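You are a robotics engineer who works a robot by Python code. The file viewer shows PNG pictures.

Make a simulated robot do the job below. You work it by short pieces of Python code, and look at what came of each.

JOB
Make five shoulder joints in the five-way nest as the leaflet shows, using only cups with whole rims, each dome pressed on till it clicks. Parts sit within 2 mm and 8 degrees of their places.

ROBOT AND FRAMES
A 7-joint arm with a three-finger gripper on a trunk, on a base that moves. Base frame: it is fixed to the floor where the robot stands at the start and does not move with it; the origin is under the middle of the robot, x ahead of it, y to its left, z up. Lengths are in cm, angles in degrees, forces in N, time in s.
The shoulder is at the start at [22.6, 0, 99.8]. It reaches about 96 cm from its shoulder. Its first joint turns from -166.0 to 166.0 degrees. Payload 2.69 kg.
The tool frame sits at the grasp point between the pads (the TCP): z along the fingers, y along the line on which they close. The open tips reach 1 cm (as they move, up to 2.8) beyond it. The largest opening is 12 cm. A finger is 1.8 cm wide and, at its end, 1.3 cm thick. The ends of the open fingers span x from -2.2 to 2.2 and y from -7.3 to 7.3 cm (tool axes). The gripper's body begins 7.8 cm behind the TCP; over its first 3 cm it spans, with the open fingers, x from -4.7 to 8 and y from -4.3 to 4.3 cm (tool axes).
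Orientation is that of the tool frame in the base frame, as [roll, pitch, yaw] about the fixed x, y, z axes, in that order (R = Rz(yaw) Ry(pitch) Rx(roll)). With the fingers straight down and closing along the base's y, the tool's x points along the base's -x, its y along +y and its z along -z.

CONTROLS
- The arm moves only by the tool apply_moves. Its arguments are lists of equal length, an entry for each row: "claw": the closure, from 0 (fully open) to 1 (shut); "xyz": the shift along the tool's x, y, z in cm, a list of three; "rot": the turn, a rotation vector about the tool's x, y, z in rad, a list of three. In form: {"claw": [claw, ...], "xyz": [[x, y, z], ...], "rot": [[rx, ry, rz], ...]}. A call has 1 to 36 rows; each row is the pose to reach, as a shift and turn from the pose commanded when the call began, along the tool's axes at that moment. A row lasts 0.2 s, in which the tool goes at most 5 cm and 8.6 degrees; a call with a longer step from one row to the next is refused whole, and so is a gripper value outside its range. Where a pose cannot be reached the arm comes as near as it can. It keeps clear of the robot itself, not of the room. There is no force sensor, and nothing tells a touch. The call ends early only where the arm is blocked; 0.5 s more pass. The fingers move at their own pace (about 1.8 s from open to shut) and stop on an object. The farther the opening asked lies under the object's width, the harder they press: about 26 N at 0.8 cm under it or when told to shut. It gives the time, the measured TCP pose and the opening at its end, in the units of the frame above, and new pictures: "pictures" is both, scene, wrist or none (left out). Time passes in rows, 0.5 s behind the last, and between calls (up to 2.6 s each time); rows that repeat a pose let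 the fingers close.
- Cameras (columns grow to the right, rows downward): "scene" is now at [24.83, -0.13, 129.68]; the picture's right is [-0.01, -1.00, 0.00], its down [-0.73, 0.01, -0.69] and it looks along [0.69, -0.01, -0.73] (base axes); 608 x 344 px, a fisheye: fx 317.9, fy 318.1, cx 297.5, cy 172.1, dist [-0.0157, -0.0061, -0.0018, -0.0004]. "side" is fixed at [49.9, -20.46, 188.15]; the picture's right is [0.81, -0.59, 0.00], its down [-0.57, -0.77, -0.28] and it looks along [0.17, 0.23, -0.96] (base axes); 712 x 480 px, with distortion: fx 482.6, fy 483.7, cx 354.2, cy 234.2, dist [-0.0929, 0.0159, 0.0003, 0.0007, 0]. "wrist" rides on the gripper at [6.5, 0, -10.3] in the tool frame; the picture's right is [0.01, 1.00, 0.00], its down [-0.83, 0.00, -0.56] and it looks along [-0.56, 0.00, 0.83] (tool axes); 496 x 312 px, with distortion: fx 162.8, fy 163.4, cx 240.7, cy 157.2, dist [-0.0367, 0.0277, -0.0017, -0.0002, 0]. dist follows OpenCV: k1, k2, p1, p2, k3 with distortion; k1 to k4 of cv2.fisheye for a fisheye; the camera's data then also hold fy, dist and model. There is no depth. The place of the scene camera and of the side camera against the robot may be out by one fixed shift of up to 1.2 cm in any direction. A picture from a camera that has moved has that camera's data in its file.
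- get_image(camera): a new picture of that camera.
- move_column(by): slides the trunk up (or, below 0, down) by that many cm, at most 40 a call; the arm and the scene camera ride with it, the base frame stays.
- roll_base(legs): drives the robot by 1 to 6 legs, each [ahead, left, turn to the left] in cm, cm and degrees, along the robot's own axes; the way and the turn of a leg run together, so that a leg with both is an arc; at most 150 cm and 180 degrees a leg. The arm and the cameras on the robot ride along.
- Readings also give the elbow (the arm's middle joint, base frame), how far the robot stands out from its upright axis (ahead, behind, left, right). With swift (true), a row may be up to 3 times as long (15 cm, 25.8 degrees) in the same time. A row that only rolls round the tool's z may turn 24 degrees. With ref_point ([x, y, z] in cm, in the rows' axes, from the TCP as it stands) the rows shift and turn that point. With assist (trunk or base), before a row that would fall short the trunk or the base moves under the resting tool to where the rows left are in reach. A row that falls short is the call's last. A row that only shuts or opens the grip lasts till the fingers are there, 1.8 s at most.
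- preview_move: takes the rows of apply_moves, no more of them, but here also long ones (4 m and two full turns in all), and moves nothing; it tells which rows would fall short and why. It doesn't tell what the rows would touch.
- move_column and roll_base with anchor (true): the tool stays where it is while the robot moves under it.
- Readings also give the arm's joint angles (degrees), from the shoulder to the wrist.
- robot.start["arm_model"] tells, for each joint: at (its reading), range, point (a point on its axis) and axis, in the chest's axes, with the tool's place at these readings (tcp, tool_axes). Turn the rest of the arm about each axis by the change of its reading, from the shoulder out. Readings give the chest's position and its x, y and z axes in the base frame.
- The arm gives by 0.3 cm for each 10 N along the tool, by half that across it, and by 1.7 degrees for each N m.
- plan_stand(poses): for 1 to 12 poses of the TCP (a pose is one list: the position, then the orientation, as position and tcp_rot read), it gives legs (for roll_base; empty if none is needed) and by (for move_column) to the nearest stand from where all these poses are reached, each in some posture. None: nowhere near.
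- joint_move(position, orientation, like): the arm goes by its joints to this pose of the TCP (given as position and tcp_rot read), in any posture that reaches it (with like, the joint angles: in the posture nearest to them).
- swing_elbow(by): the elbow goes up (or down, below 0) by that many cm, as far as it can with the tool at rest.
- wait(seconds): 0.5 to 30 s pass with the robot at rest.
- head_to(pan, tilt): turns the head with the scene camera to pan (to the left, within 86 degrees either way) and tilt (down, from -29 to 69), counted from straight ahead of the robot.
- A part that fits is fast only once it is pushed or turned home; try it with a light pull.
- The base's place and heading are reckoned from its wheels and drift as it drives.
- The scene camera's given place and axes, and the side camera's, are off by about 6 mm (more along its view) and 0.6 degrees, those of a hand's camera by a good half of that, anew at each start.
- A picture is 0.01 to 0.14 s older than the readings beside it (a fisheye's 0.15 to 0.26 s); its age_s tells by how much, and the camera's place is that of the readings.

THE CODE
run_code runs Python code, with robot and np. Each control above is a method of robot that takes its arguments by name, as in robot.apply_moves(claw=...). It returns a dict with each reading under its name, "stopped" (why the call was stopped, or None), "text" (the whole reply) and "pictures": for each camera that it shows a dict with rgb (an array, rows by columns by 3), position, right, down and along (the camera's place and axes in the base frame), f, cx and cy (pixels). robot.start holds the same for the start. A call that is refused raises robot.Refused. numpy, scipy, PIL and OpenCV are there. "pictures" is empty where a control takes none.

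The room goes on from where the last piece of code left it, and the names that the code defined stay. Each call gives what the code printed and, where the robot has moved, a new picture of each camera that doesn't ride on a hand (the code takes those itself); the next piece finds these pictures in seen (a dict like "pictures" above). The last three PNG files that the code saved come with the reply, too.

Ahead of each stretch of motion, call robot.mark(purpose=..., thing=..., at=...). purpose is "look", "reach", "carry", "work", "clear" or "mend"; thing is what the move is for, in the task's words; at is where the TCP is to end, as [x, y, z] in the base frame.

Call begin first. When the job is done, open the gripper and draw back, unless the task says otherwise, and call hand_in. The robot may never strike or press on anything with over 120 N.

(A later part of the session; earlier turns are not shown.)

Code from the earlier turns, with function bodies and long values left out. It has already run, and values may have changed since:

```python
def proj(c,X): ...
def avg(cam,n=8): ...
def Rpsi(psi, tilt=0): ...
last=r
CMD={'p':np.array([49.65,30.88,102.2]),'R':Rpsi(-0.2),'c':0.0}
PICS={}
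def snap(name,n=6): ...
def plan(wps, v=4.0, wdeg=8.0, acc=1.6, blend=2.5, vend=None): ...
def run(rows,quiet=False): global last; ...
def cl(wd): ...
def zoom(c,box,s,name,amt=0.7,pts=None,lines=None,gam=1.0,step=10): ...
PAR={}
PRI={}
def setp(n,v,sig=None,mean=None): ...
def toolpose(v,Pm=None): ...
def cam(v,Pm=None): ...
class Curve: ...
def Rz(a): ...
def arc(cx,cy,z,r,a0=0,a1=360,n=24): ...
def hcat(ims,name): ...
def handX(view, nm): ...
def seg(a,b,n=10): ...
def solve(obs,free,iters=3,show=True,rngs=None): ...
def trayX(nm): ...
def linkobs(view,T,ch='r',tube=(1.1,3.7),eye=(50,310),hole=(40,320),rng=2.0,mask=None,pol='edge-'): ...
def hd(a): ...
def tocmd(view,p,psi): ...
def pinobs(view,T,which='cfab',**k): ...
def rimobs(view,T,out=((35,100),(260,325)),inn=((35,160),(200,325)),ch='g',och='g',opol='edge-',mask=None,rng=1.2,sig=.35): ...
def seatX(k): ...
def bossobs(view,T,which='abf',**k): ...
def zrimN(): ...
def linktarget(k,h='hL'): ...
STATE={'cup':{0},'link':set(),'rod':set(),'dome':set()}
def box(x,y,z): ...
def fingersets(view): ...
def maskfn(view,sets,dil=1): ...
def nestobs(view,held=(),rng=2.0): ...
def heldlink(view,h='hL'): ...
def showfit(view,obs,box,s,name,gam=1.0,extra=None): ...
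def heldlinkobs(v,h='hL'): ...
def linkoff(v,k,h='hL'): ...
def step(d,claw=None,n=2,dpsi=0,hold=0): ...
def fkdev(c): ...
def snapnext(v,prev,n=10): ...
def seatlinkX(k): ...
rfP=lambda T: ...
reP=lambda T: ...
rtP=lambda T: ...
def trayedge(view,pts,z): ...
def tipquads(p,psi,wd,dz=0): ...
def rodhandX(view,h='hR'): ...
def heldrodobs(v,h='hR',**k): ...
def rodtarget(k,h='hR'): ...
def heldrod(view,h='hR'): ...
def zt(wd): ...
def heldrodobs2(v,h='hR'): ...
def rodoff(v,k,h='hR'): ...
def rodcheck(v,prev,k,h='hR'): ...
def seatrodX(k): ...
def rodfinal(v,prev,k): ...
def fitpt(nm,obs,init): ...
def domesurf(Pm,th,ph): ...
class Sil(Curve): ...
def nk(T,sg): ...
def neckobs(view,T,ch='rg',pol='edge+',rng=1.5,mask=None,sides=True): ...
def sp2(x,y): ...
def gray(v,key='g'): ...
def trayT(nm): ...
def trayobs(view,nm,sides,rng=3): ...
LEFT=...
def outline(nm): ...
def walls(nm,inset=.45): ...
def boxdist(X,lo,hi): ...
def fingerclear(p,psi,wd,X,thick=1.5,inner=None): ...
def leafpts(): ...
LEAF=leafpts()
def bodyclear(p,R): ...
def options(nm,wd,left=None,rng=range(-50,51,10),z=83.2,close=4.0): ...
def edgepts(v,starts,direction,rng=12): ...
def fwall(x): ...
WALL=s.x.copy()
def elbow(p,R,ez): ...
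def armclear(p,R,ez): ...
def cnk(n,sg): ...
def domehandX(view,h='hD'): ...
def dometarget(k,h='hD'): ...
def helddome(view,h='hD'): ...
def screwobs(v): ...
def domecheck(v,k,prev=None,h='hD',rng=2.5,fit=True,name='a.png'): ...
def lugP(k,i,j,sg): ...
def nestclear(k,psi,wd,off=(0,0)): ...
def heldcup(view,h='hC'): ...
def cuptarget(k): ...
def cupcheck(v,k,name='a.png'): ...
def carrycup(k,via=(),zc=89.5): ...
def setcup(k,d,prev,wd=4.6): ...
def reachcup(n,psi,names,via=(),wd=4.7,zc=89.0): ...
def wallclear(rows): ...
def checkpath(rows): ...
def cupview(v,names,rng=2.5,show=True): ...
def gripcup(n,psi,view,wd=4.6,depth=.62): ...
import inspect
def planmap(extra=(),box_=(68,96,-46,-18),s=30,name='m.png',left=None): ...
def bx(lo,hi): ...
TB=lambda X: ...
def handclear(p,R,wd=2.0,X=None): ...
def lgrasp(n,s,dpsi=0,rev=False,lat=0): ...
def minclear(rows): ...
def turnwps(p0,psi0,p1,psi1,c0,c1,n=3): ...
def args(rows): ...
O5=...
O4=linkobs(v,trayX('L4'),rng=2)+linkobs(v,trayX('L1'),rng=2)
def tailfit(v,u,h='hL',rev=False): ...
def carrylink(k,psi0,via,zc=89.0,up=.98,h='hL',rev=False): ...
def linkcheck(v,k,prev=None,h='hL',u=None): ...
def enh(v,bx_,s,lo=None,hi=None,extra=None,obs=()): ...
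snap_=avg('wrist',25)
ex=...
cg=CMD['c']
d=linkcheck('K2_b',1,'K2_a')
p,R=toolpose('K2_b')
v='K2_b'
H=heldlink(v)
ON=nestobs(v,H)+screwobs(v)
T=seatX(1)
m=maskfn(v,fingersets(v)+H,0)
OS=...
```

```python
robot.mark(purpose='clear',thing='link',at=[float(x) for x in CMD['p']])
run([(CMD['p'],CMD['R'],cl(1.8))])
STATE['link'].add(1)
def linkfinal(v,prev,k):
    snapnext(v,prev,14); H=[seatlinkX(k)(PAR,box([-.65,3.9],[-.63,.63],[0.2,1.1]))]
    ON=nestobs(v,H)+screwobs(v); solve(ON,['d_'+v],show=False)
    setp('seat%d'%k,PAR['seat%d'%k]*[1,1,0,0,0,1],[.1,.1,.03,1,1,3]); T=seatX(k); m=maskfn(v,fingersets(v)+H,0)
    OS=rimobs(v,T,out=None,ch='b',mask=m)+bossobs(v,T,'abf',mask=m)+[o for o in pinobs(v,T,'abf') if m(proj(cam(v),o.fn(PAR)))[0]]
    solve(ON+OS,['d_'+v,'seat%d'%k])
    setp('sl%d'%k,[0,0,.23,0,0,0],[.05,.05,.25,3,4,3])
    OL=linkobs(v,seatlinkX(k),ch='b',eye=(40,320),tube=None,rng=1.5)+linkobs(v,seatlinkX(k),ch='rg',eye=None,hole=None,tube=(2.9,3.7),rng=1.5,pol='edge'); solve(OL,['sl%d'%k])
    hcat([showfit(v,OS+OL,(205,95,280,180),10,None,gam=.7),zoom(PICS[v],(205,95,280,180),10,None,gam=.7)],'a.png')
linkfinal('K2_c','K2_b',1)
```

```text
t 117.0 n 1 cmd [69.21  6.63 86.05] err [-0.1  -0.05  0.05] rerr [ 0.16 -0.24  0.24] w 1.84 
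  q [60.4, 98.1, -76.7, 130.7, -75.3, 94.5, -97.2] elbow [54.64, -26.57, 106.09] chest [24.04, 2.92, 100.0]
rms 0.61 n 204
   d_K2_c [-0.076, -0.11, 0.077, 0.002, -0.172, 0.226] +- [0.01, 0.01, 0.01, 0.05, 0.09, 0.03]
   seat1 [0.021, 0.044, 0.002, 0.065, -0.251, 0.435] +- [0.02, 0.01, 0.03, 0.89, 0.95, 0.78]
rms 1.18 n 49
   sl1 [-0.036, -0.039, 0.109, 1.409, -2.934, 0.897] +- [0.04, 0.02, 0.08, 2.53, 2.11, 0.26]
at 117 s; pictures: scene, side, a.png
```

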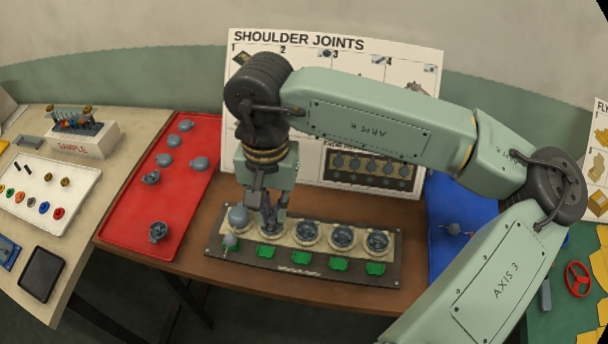

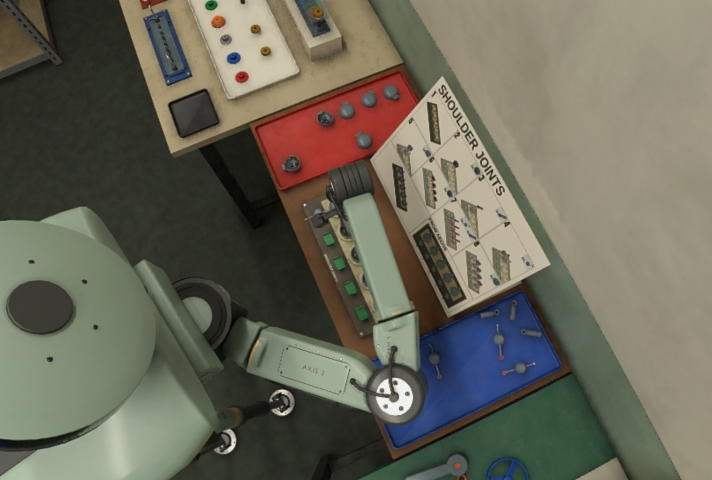

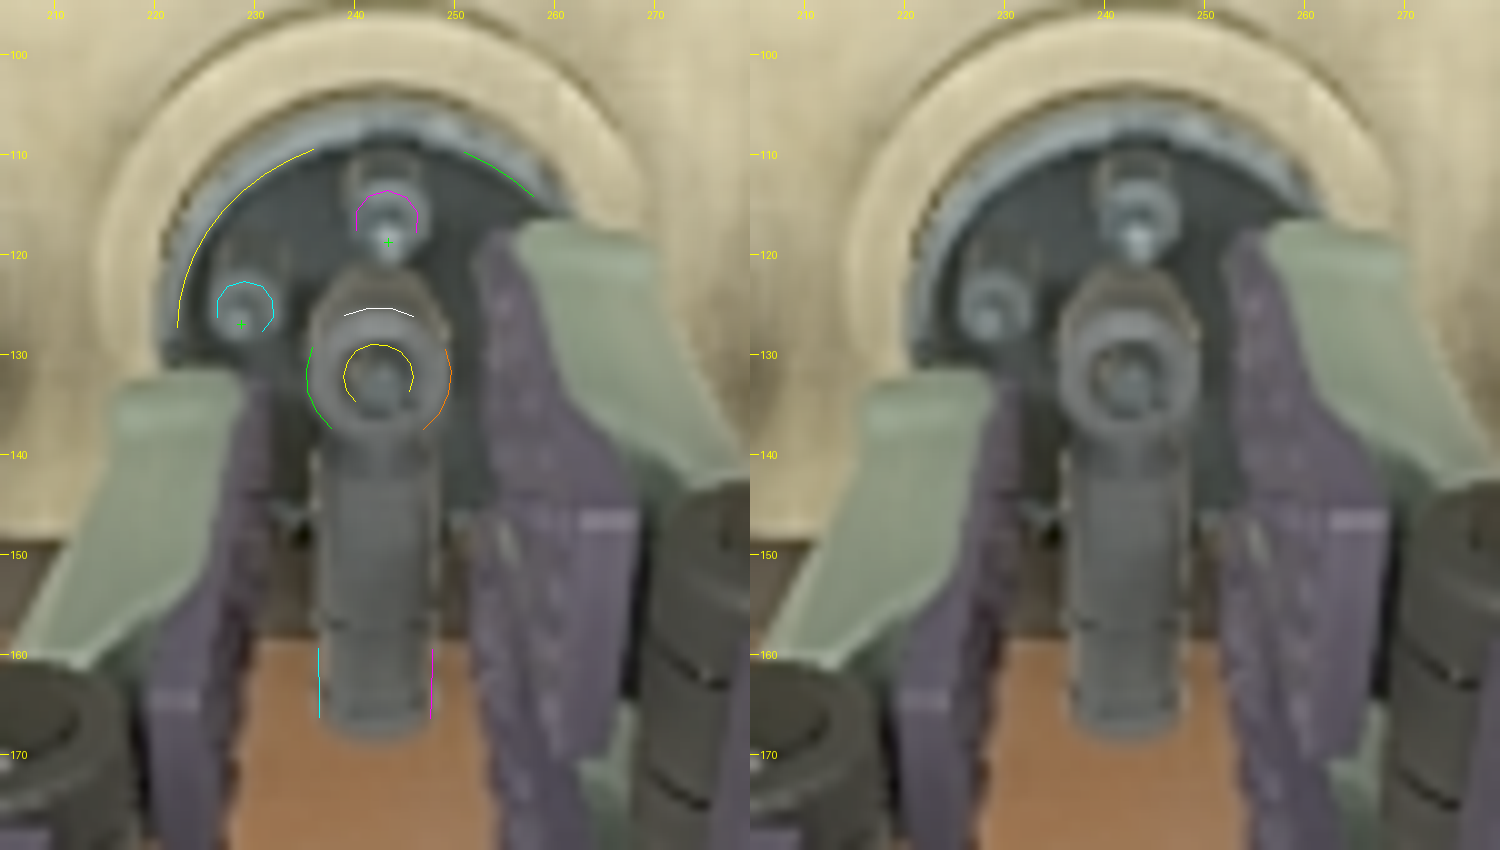

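```python
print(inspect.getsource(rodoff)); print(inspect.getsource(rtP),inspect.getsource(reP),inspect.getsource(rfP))
X=np.vstack([outline(m_) for m_ in LEFT if m_!='R4'])
for psi in(-123.5,-128,-133,-138,-303.5):
    for z in(83.6,86):
        p=np.r_[PAR['R4'][:2],z]; print(psi,z,round(fingerclear(p,psi,3.2,X),2),handclear(p,Rpsi(psi),3.2),round(wallclear([(p,Rpsi(psi),0)]),1))
hcat([zoom(PICS['R3_g'],(205,70,280,190),7,None,gam=.7),zoom(PICS['Q1_a'],(205,70,280,190),7,None,gam=.7),zoom(PICS['Q1_d'],(205,70,280,190),7,None,gam=.7)],'a.png')
```

```text
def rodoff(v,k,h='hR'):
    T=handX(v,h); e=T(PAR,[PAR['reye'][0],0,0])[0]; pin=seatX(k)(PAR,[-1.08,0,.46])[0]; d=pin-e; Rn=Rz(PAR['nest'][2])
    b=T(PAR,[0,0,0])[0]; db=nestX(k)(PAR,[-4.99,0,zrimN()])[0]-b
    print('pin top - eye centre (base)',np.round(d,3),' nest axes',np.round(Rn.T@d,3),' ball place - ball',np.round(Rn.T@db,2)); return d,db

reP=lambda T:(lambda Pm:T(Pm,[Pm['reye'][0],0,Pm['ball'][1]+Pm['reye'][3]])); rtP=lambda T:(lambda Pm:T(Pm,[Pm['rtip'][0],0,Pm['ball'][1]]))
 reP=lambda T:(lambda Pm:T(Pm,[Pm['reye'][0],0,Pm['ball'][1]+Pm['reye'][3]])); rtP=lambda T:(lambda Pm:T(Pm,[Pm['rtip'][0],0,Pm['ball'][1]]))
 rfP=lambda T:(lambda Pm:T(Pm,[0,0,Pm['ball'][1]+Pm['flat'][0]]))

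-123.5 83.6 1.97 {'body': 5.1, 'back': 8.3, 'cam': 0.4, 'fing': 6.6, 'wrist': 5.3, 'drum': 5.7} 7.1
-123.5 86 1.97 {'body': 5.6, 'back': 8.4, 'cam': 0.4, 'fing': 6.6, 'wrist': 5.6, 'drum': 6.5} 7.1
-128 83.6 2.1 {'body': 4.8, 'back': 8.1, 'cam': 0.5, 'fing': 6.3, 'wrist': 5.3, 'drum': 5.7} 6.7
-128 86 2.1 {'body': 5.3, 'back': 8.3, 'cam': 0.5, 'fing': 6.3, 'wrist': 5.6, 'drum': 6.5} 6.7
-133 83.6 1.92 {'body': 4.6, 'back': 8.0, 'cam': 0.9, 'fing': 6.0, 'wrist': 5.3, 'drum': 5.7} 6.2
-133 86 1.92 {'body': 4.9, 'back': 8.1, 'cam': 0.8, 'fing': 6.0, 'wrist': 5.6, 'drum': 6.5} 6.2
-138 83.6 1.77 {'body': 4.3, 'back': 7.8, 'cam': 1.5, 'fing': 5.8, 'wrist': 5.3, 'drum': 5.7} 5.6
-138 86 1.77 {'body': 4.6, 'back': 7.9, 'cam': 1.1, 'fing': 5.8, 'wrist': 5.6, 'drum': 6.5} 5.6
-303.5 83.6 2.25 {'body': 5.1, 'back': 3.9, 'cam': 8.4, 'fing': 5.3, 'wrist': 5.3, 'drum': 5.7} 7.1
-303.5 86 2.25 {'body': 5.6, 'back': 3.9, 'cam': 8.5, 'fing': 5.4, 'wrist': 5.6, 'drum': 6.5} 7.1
at 117 s; pictures: a.png
```

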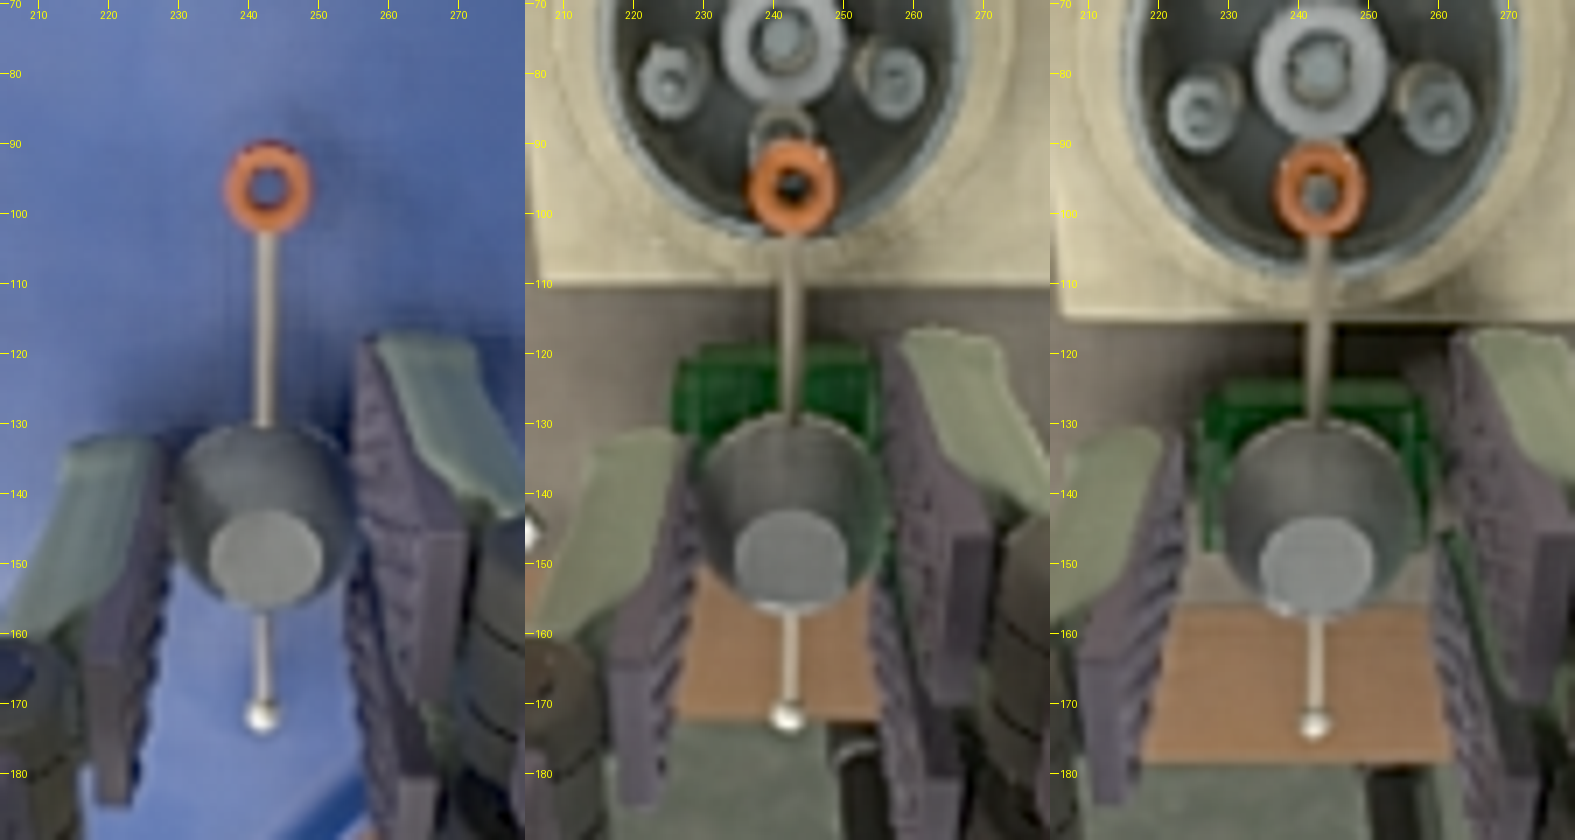

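```python
import time; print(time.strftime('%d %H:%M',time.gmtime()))
c=avg('scene',10); PICS['C4']=dict(c,grp='scene'); c=avg('side',10); PICS['S4']=dict(c,grp='side')
p,R=toolpose('K2_c')
ex=[e@R.T+p for e in bx([-4.7,-4.3,-13.1],[2.3,4.3,-8.3])]
n=hd(WALL[0]); t_=hd(WALL[0]+90)
wl=[seg(n*WALL[1]+t_*a+[0,0,WALL[2]],n*WALL[1]+t_*b+[0,0,WALL[2]],40) for a,b in((-70,-10),(40,100))]
hcat([showfit('C4',[],(220,110,320,230),6,None,gam=.7,extra=ex),showfit('S4',[],(300,130,420,250),6,None,gam=.7,extra=ex)],'a.png')
showfit('C4',[],(0,0,608,200),2.5,'b.png',extra=wl); showfit('S4',[],(300,0,712,480),2,'c.png',extra=wl)
```

```text
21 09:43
Traceback (most recent call last):
  File "code106", line 8, in <module>
    showfit('C4',[],(0,0,608,200),2.5,'b.png',extra=wl); showfit('S4',[],(300,0,712,480),2,'c.png',extra=wl)
    ~~~~~~~^^^^^^^^^^^^^^^^^^^^^^^^^^^^^^^^^^^^^^^^^^^^
  File "code35", line 72, in showfit
    return zoom(c,box,s,name,pts=pts,lines=L,gam=gam)
  File "code12", line 5, in zoom
    im=Image.fromarray(img.astype(np.uint8)).crop(box); im=im.resize((im.width*s,im.height*s),Image.BICUBIC); d=ImageDraw.Draw(im)
                                                           ~~~~~~~~~^^^^^^^^^^^^^^^^^^^^^^^^^^^^^^^^^^^^^^^^
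TypeError: 'float' object cannot be interpreted as an integer
at 117 s; pictures: a.png
```

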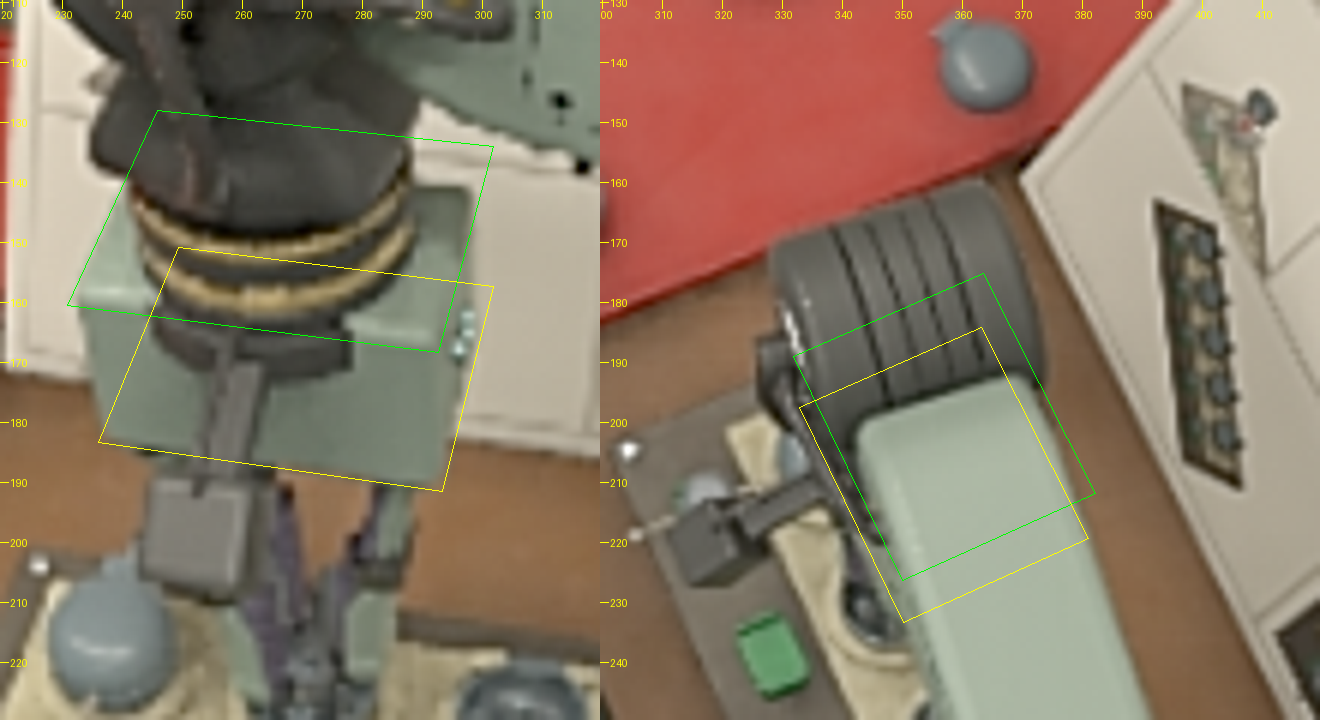

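```python
wl2=wl+[seg(n*(WALL[1]-1)+t_*a+[0,0,WALL[2]+.5],n*(WALL[1]-1)+t_*b+[0,0,WALL[2]+.5],40) for a,b in((-70,-10),)]
showfit('C4',[],(400,90,608,230),6,'b.png',extra=wl2); showfit('S4',[],(480,200,712,480),4,'c.png',extra=wl2)
```

```text
at 117 s; pictures: b.png, c.png
```

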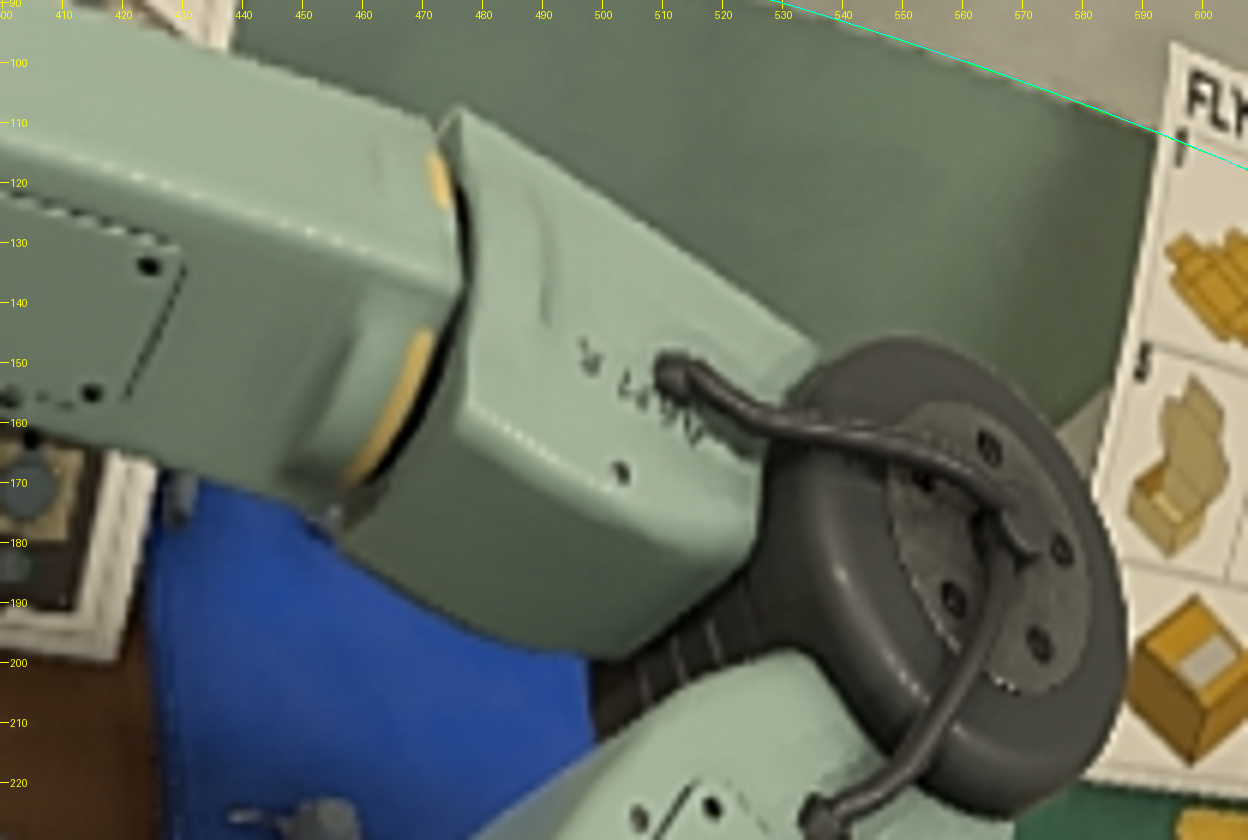

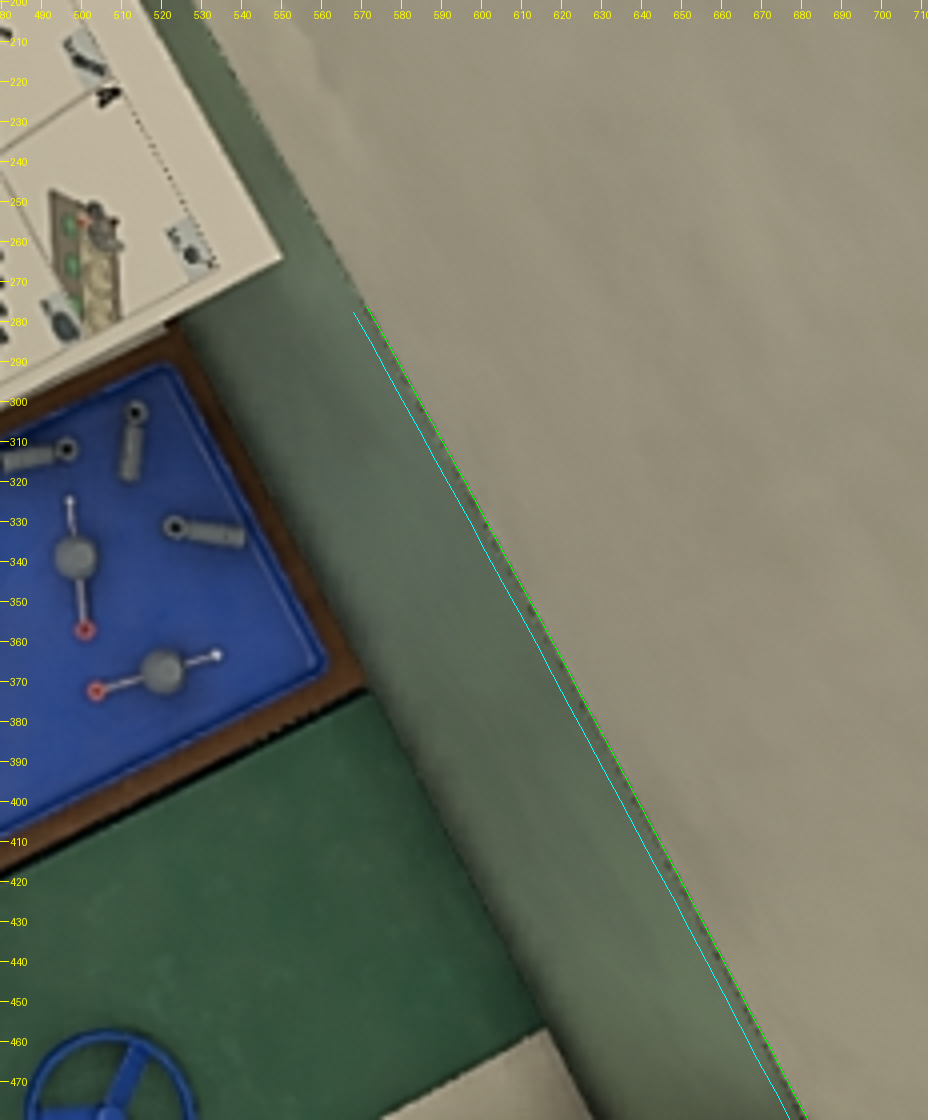

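```python
def handclear(p,R,wd=2.0,X=None):
    Y=((LEAF if X is None else X)-p)@R; h=wd/2; z=zt(wd)
    d=dict(body=boxdist(Y,[-3.5,-4.35,-13.5],[2.5,4.35,-7.7]),back=boxdist(Y,[-4.7,-2,-13.5],[0,2,-7.8]),cam=boxdist(Y,[0,-1.6,-14.5],[8.4,1.6,-8.5]),
      fing=min(boxdist(Y,[-1,-h-1.6,z-3.4],[1,-h,z]),boxdist(Y,[-2.3,h,z-3.4],[2.3,h+1.6,z]),boxdist(Y,[-1,-h-2.4,z-6.5],[1,-h,z-3.4]),boxdist(Y,[-2.3,h,z-6.5],[2.3,h+2.4,z-3.4]),boxdist(Y,[-1,-max(4.1,h+2.4),-8],[1,0,z-6.5]),boxdist(Y,[-2.3,0,-8],[2.3,max(4.1,h+2.4),z-6.5])),
      wrist=np.hypot(np.hypot(Y[:,0],Y[:,1]),np.maximum(0,np.maximum(-20-Y[:,2],Y[:,2]+13))).min()-3.8,drum=np.linalg.norm(Y-[0,0,-23.5],axis=1).min()-5.5)
    return {k:round(float(v),1) for k,v in d.items()}
def wallclear(rows):
    n=hd(WALL[0]); B=np.r_[box([-3.4,2.4],[-4.3,4.3],[-13.3,-7.8]),box([-4.7,0],[-1.8,1.8],[-13.3,-7.8]),box([4,8.2],[-1.5,1.5],[-14,-8.5]),box([-2.3,2.3],[-4.2,4.2],[-8,-3]),arc(0,0,-23.5,4.6,n=24)]
    return min(WALL[1]-((B@R.T+p)@n).max() for p,R,c in rows)
def route(psi0,P,psi1,c0,c1,n=8,R0=None,f0=0,f1=1):
    # waypoints along the polyline P with the turn and the opening spread over it
    P=np.array(P,float); s=np.r_[0,np.cumsum(np.linalg.norm(np.diff(P,axis=0),axis=1))]; s/=s[-1]
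    ts=np.unique(np.r_[s,[t for t in np.linspace(0,1,n) if np.abs(s-t).min()>.08]]); W=[]
    for t in ts:
        f=np.clip((t-f0)/(f1-f0),0,1); W.append((np.array([np.interp(t,s,P[:,i]) for i in range(3)]),Rpsi(psi0+(psi1-psi0)*f),c0+(c1-c0)*t))
    return W
def curpsi(ref=-150):
    a=np.degrees(np.arctan2(-CMD['R'][1,0],-CMD['R'][0,0])); return a-360*round((a-ref)/360)
def fly(wps,lim=.6,vend=.8,v=4.5,dry=False):
    rows=plan(wps,v=v,wdeg=8.3,vend=vend); mc=minclear(rows); t=robot.preview_move(**args(rows[:36]))['text']; print(len(rows),t)
    if dry: return rows
    assert mc>=lim and 'every' in t
    if len(rows)>36: run(rows[:-5],quiet=True); run(rows[-5:])
    else: run(rows)
g,psi=lgrasp('L3',.65); hv=np.r_[g[:2]+[-.45,.35],85.5]; p0=CMD['p'].copy()
wps=route(curpsi(),[[p0[0],p0[1],89],[69,-16,89.3],[73.5,-30,89],[hv[0]-1.5,hv[1]+.2,88]],psi,CMD['c'],cl(2.0),n=2)+[(hv,Rpsi(psi),cl(2.0))]
rows=fly(wps,dry=True)
```

```text
{'body': 4.4, 'back': 6.6, 'cam': 4.2, 'fing': 3.0, 'wrist': 6.0, 'drum': 5.0, 'arm': 6.2, 'bw': 1.7}
17 every row is in reach
at 117 s; pictures: scene, side
```

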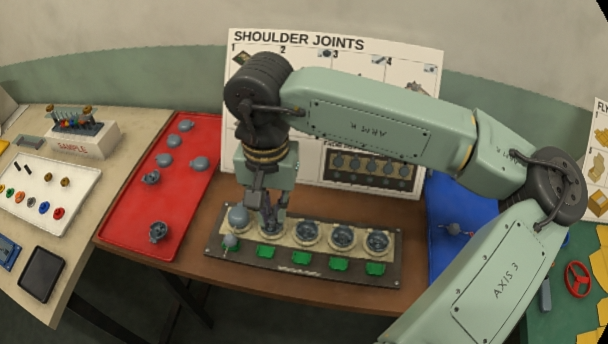

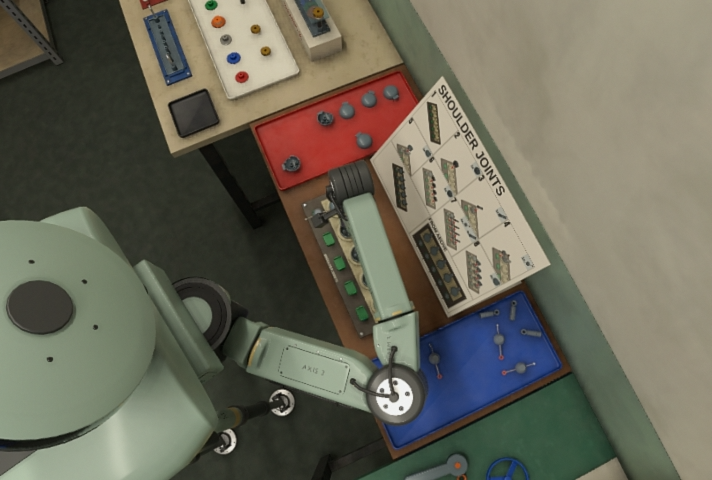

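```python
wps=[(p,R,CMD['c']) for p,R,c in wps]
robot.mark(purpose='reach',thing='link',at=[float(x) for x in g])
fly(wps)
def trayview(v):
    c=snap(v,12); base=np.mean([PAR['d_'+n]-fkdev(PICS[n]) for n in('L5_hover','R3_h','L4_d')],0); setp('d_'+v,base+fkdev(c),[.15,.15,.08,.25,.25,.25]); return c
v='L3_h'; trayview(v); print(PAR['d_'+v])
O=linkobs(v,trayX('L3'),rng=3)+linkobs(v,trayX('L2'),rng=3,tube=None)+linkobs(v,trayX('L1'),rng=3,tube=None)
solve(O,['d_'+v]); O=linkobs(v,trayX('L3'),rng=2)+linkobs(v,trayX('L2'),rng=2)+linkobs(v,trayX('L1'),rng=2)
solve(O+O4+O5,['d_'+v,'L3','L2','L1'])
ex=[trayT('trayB')(PAR,seg([x,-6,z],[x,9,z],20)) for x,z in((20.63,81.1),(20.33,81.1),(20.2,80.3))]
showfit(v,O,(170,20,400,200),6,'a.png',gam=.7,extra=ex)
zoom(PICS[v],(0,0,496,312),3,'b.png',gam=.8)
```

```text
{'body': 4.4, 'back': 6.6, 'cam': 4.2, 'fing': 3.1, 'wrist': 6.0, 'drum': 5.0, 'arm': 6.2, 'bw': 1.7}
17 every row is in reach
t 120.7 n 17 cmd [ 86.04 -35.37  85.5 ] err [-0.04  0.12  0.07] rerr [0.07 0.21 0.25] w 1.84 
  q [67.6, 97.7, -87.3, 62.5, -84.4, 96.2, -141.0] elbow [51.05, -28.71, 104.73] chest [24.04, 2.92, 99.96]
[ 0.12 -0.11 -0.18 -0.27  0.33  0.27]
rms 0.89 n 107
   d_L3_h [0.243, -0.191, -0.187, -0.036, 0.201, 0.349] +- [0.02, 0.02, 0.02, 0.21, 0.21, 0.07]
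rms 1.05 n 470
   d_L3_h [0.254, -0.2, -0.163, -0.044, 0.231, 0.486] +- [0.02, 0.02, 0.03, 0.22, 0.22, 0.08]
   L3 [86.039, -35.273, -44.342] +- [0.01, 0.01, 0.2]
   L2 [88.492, -29.056, -136.99] +- [0.01, 0.01, 0.18]
   L1 [83.944, -28.265, 154.486] +- [0.0, 0.0, 0.12]
at 121 s; pictures: scene, side, a.png, b.png
```

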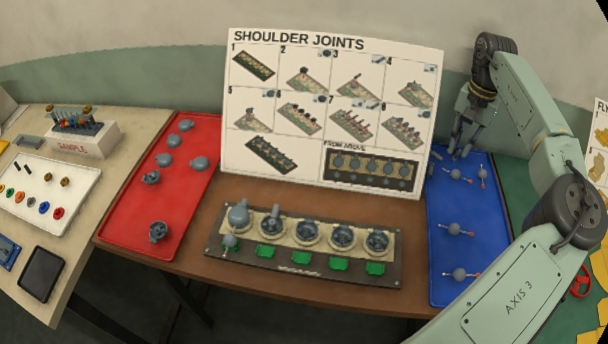

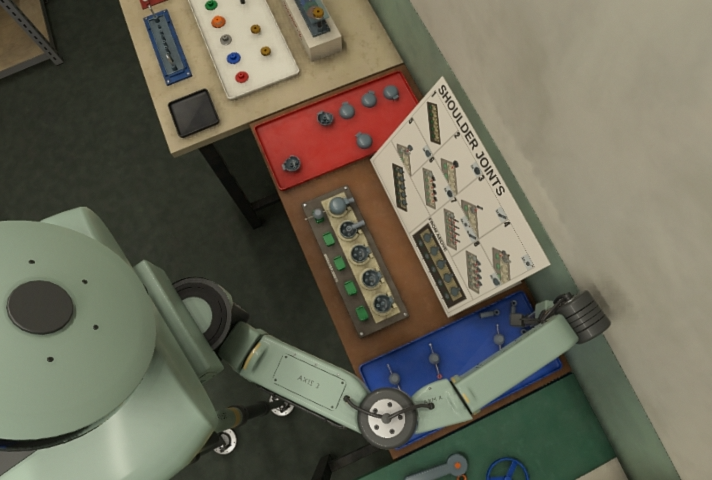

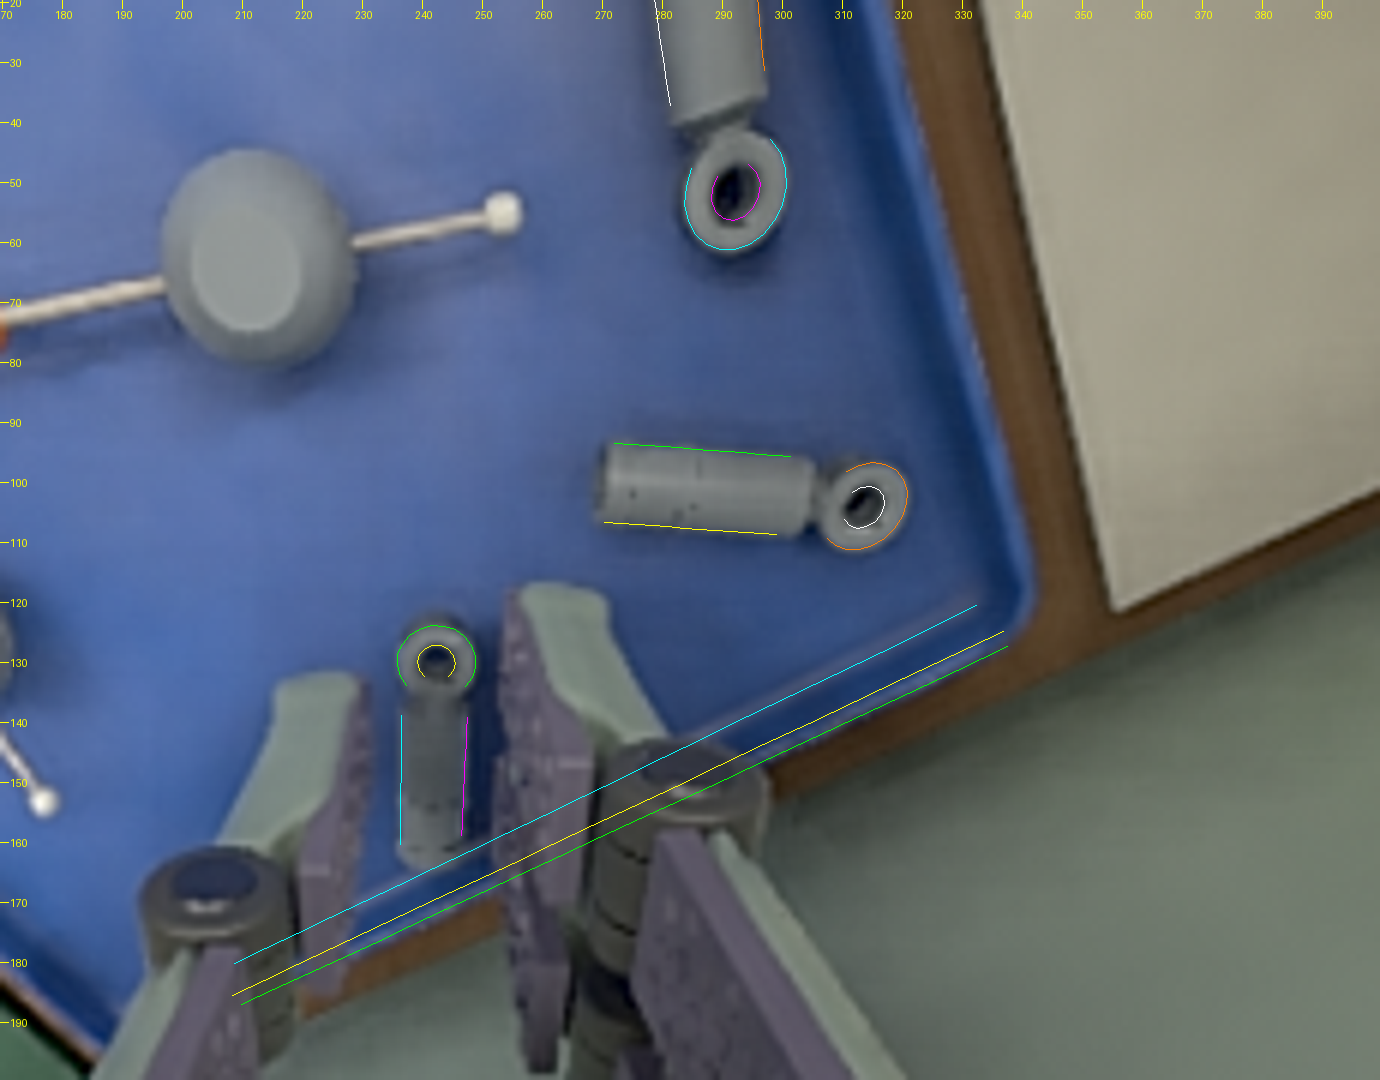

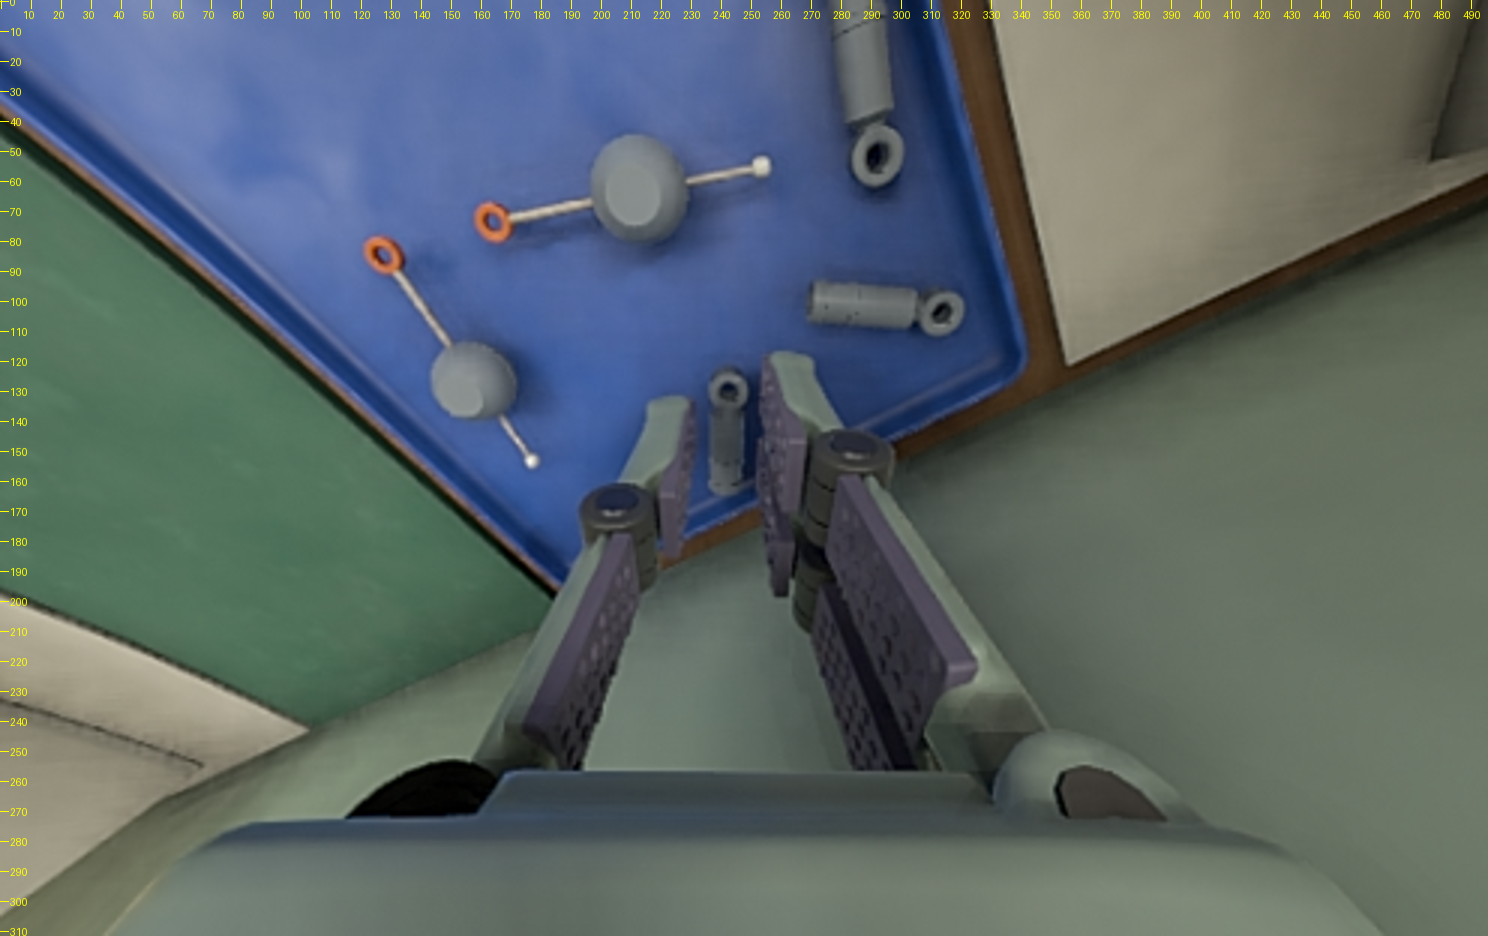

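```python
def griplink(n,view,s,lat=0,rev=False,z=83.25,tail=None):
    g,psi=lgrasp(n,s,lat=lat,rev=rev); g[2]=z; pg,Rg=tocmd(view,g,psi); c=CMD['c']; print(g,pg,'bw',wallclear([(g,Rg,0)]))
    run(plan([(pg+[0,0,1.1],Rg,c),(pg,Rg,c)],v=1.2,acc=0.5,blend=.3)+[(pg,Rg,cl(.4))])
    v=n+'_g'; snapnext(v,view,20); LEFT.discard(n)
    oth=[o for m_ in LEFT if m_[0]=='L' for o in linkobs(v,trayX(m_),rng=2)]
    if oth: solve(oth,['d_'+v])
    p,R=toolpose(v); print('TCP',p)
    setp('hL',[s if rev else -s,0,80.22-p[2],0,0,180 if rev else 0],[.15,.04,.04,1.5,1,1.5])
    O=linkobs(v,handX(v,'hL'),eye=(40,320),tube=None); solve(O,['hL']); showlink(v); return v
def showlink(v,bx_=(226,110,258,180)):
    T=handX(v,'hL'); ex=[T(PAR,arc(0,0,.865,.626,n=30)),T(PAR,arc(0,0,.865,.3,n=30)),T(PAR,arc(0,0,0,.626,120,240,n=30)),T(PAR,seg([.8,.55,.55],[3.86,.55,.55])),T(PAR,seg([.8,-.55,.55],[3.86,-.55,.55]))]
    hcat([enh(v,bx_,14),enh(v,bx_,14,extra=ex)],'b.png')
griplink('L3','L3_h',.62)
```

```text
[ 86.48 -35.71  83.25] [ 86.23 -35.51  83.41] bw 1.181949303045144
t 122.5 n 6 cmd [ 86.23 -35.51  83.41] err [-0.08  0.11 -0.02] rerr [ 0.   -0.28 -0.07] w 1.18 
  q [67.9, 96.1, -88.1, 63.2, -85.3, 94.2, -139.8] elbow [50.58, -28.83, 103.89] chest [24.05, 2.92, 99.96]
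rms 0.94 n 90
   d_L3_g [0.268, -0.201, -0.112, -0.018, -0.223, 0.165] +- [0.01, 0.01, 0.02, 0.12, 0.11, 0.07]
TCP [ 86.5  -35.71  83.3 ]
rms 1.23 n 26
   hL [-0.616, -0.006, -3.102, 0.453, 0.482, -0.18] +- [0.03, 0.02, 0.04, 1.25, 0.96, 1.49]
at 123 s; pictures: scene, side, b.png
```

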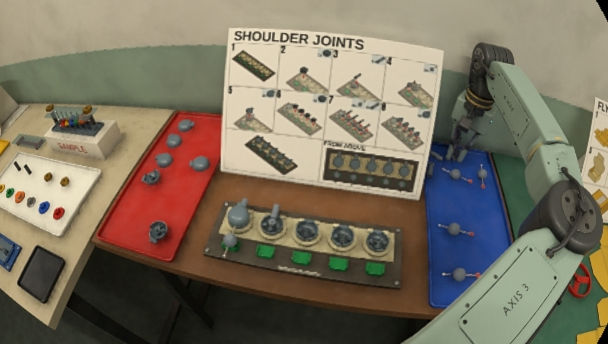

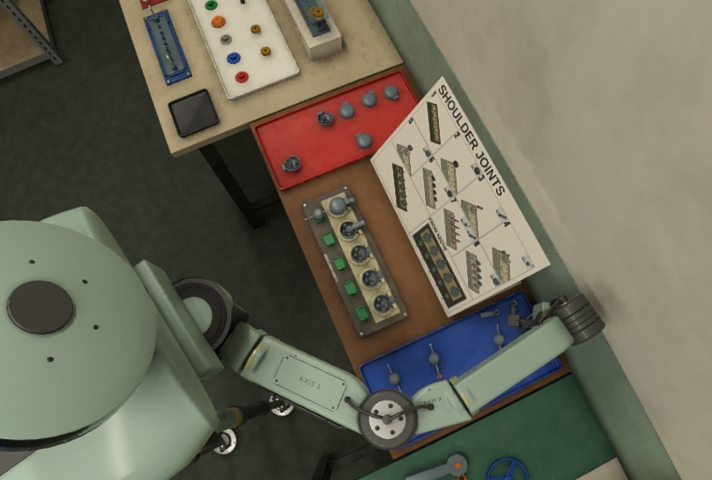

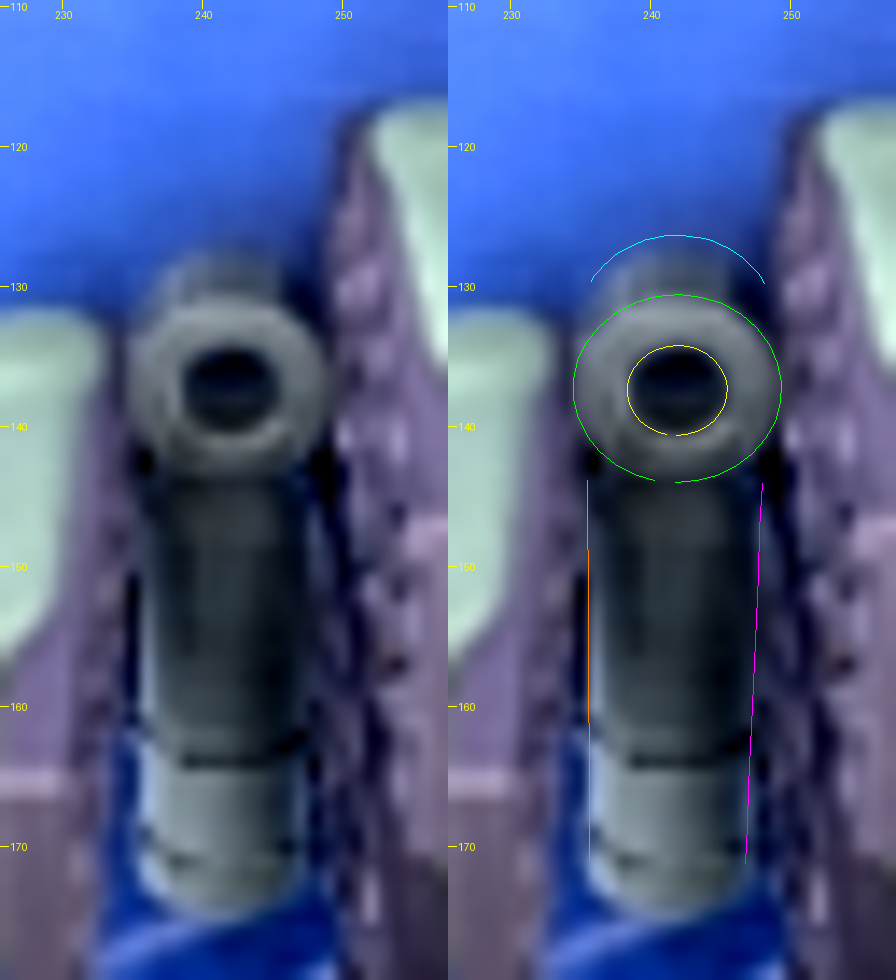

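```python
def carrylink(k,via,zc=89.0,up=.95,h='hL',first=None,f0=0,f1=1):
    q,psi=linktarget(k,h); psi-=360*round((psi+100)/360)
    q[2]=zrimN()+up-PAR[h][2]; cg=CMD['c']; p=CMD['p'].copy(); print(q,psi)
    robot.mark(purpose='carry',thing='link onto the pin of cup %d'%(k+1),at=[float(x) for x in q-[0,0,up-.1]])
    P=[first if first is not None else [p[0],p[1],zc-1.5]]+[[a[0],a[1],zc] for a in via]+[[q[0],q[1],zc]]
    fly(route(curpsi(-170),P,psi,cg,cg,f0=f0,f1=f1)+[(q+[-.02,.09,.04],Rpsi(psi),cg)],vend=.7)
carrylink(2,[(73.5,-30),(68.5,-16)],first=CMD['p']+[-.6,.2,3.8])
d=linkcheck('K3_a',2); showlink('K3_a')
```

```text
[67.69  0.51 86.97] -11.927571993427716
{'body': 4.4, 'back': 6.6, 'cam': 4.2, 'fing': 3.6, 'wrist': 5.7, 'drum': 4.8, 'arm': 6.0, 'bw': 1.6}
16 every row is in reach
t 126.1 n 16 cmd [67.67  0.6  87.01] err [ 0.02  0.01 -0.04] rerr [ 0.27 -0.16 -0.17] w 1.18 
  q [73.1, 104.0, -76.3, 132.7, -70.5, 90.0, -106.8] elbow [47.09, -29.23, 109.2] chest [24.18, 2.97, 99.71]
rms 0.67 n 256
   d_K3_a [0.087, -0.066, 0.026, 0.211, -0.177, -0.12] +- [0.01, 0.01, 0.01, 0.04, 0.11, 0.02]
pin - eye (base) [-0.08 -0.04 -0.75]  nest axes [-0.07 -0.05 -0.75]
at 126 s; pictures: scene, side, a.png, b.png
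```

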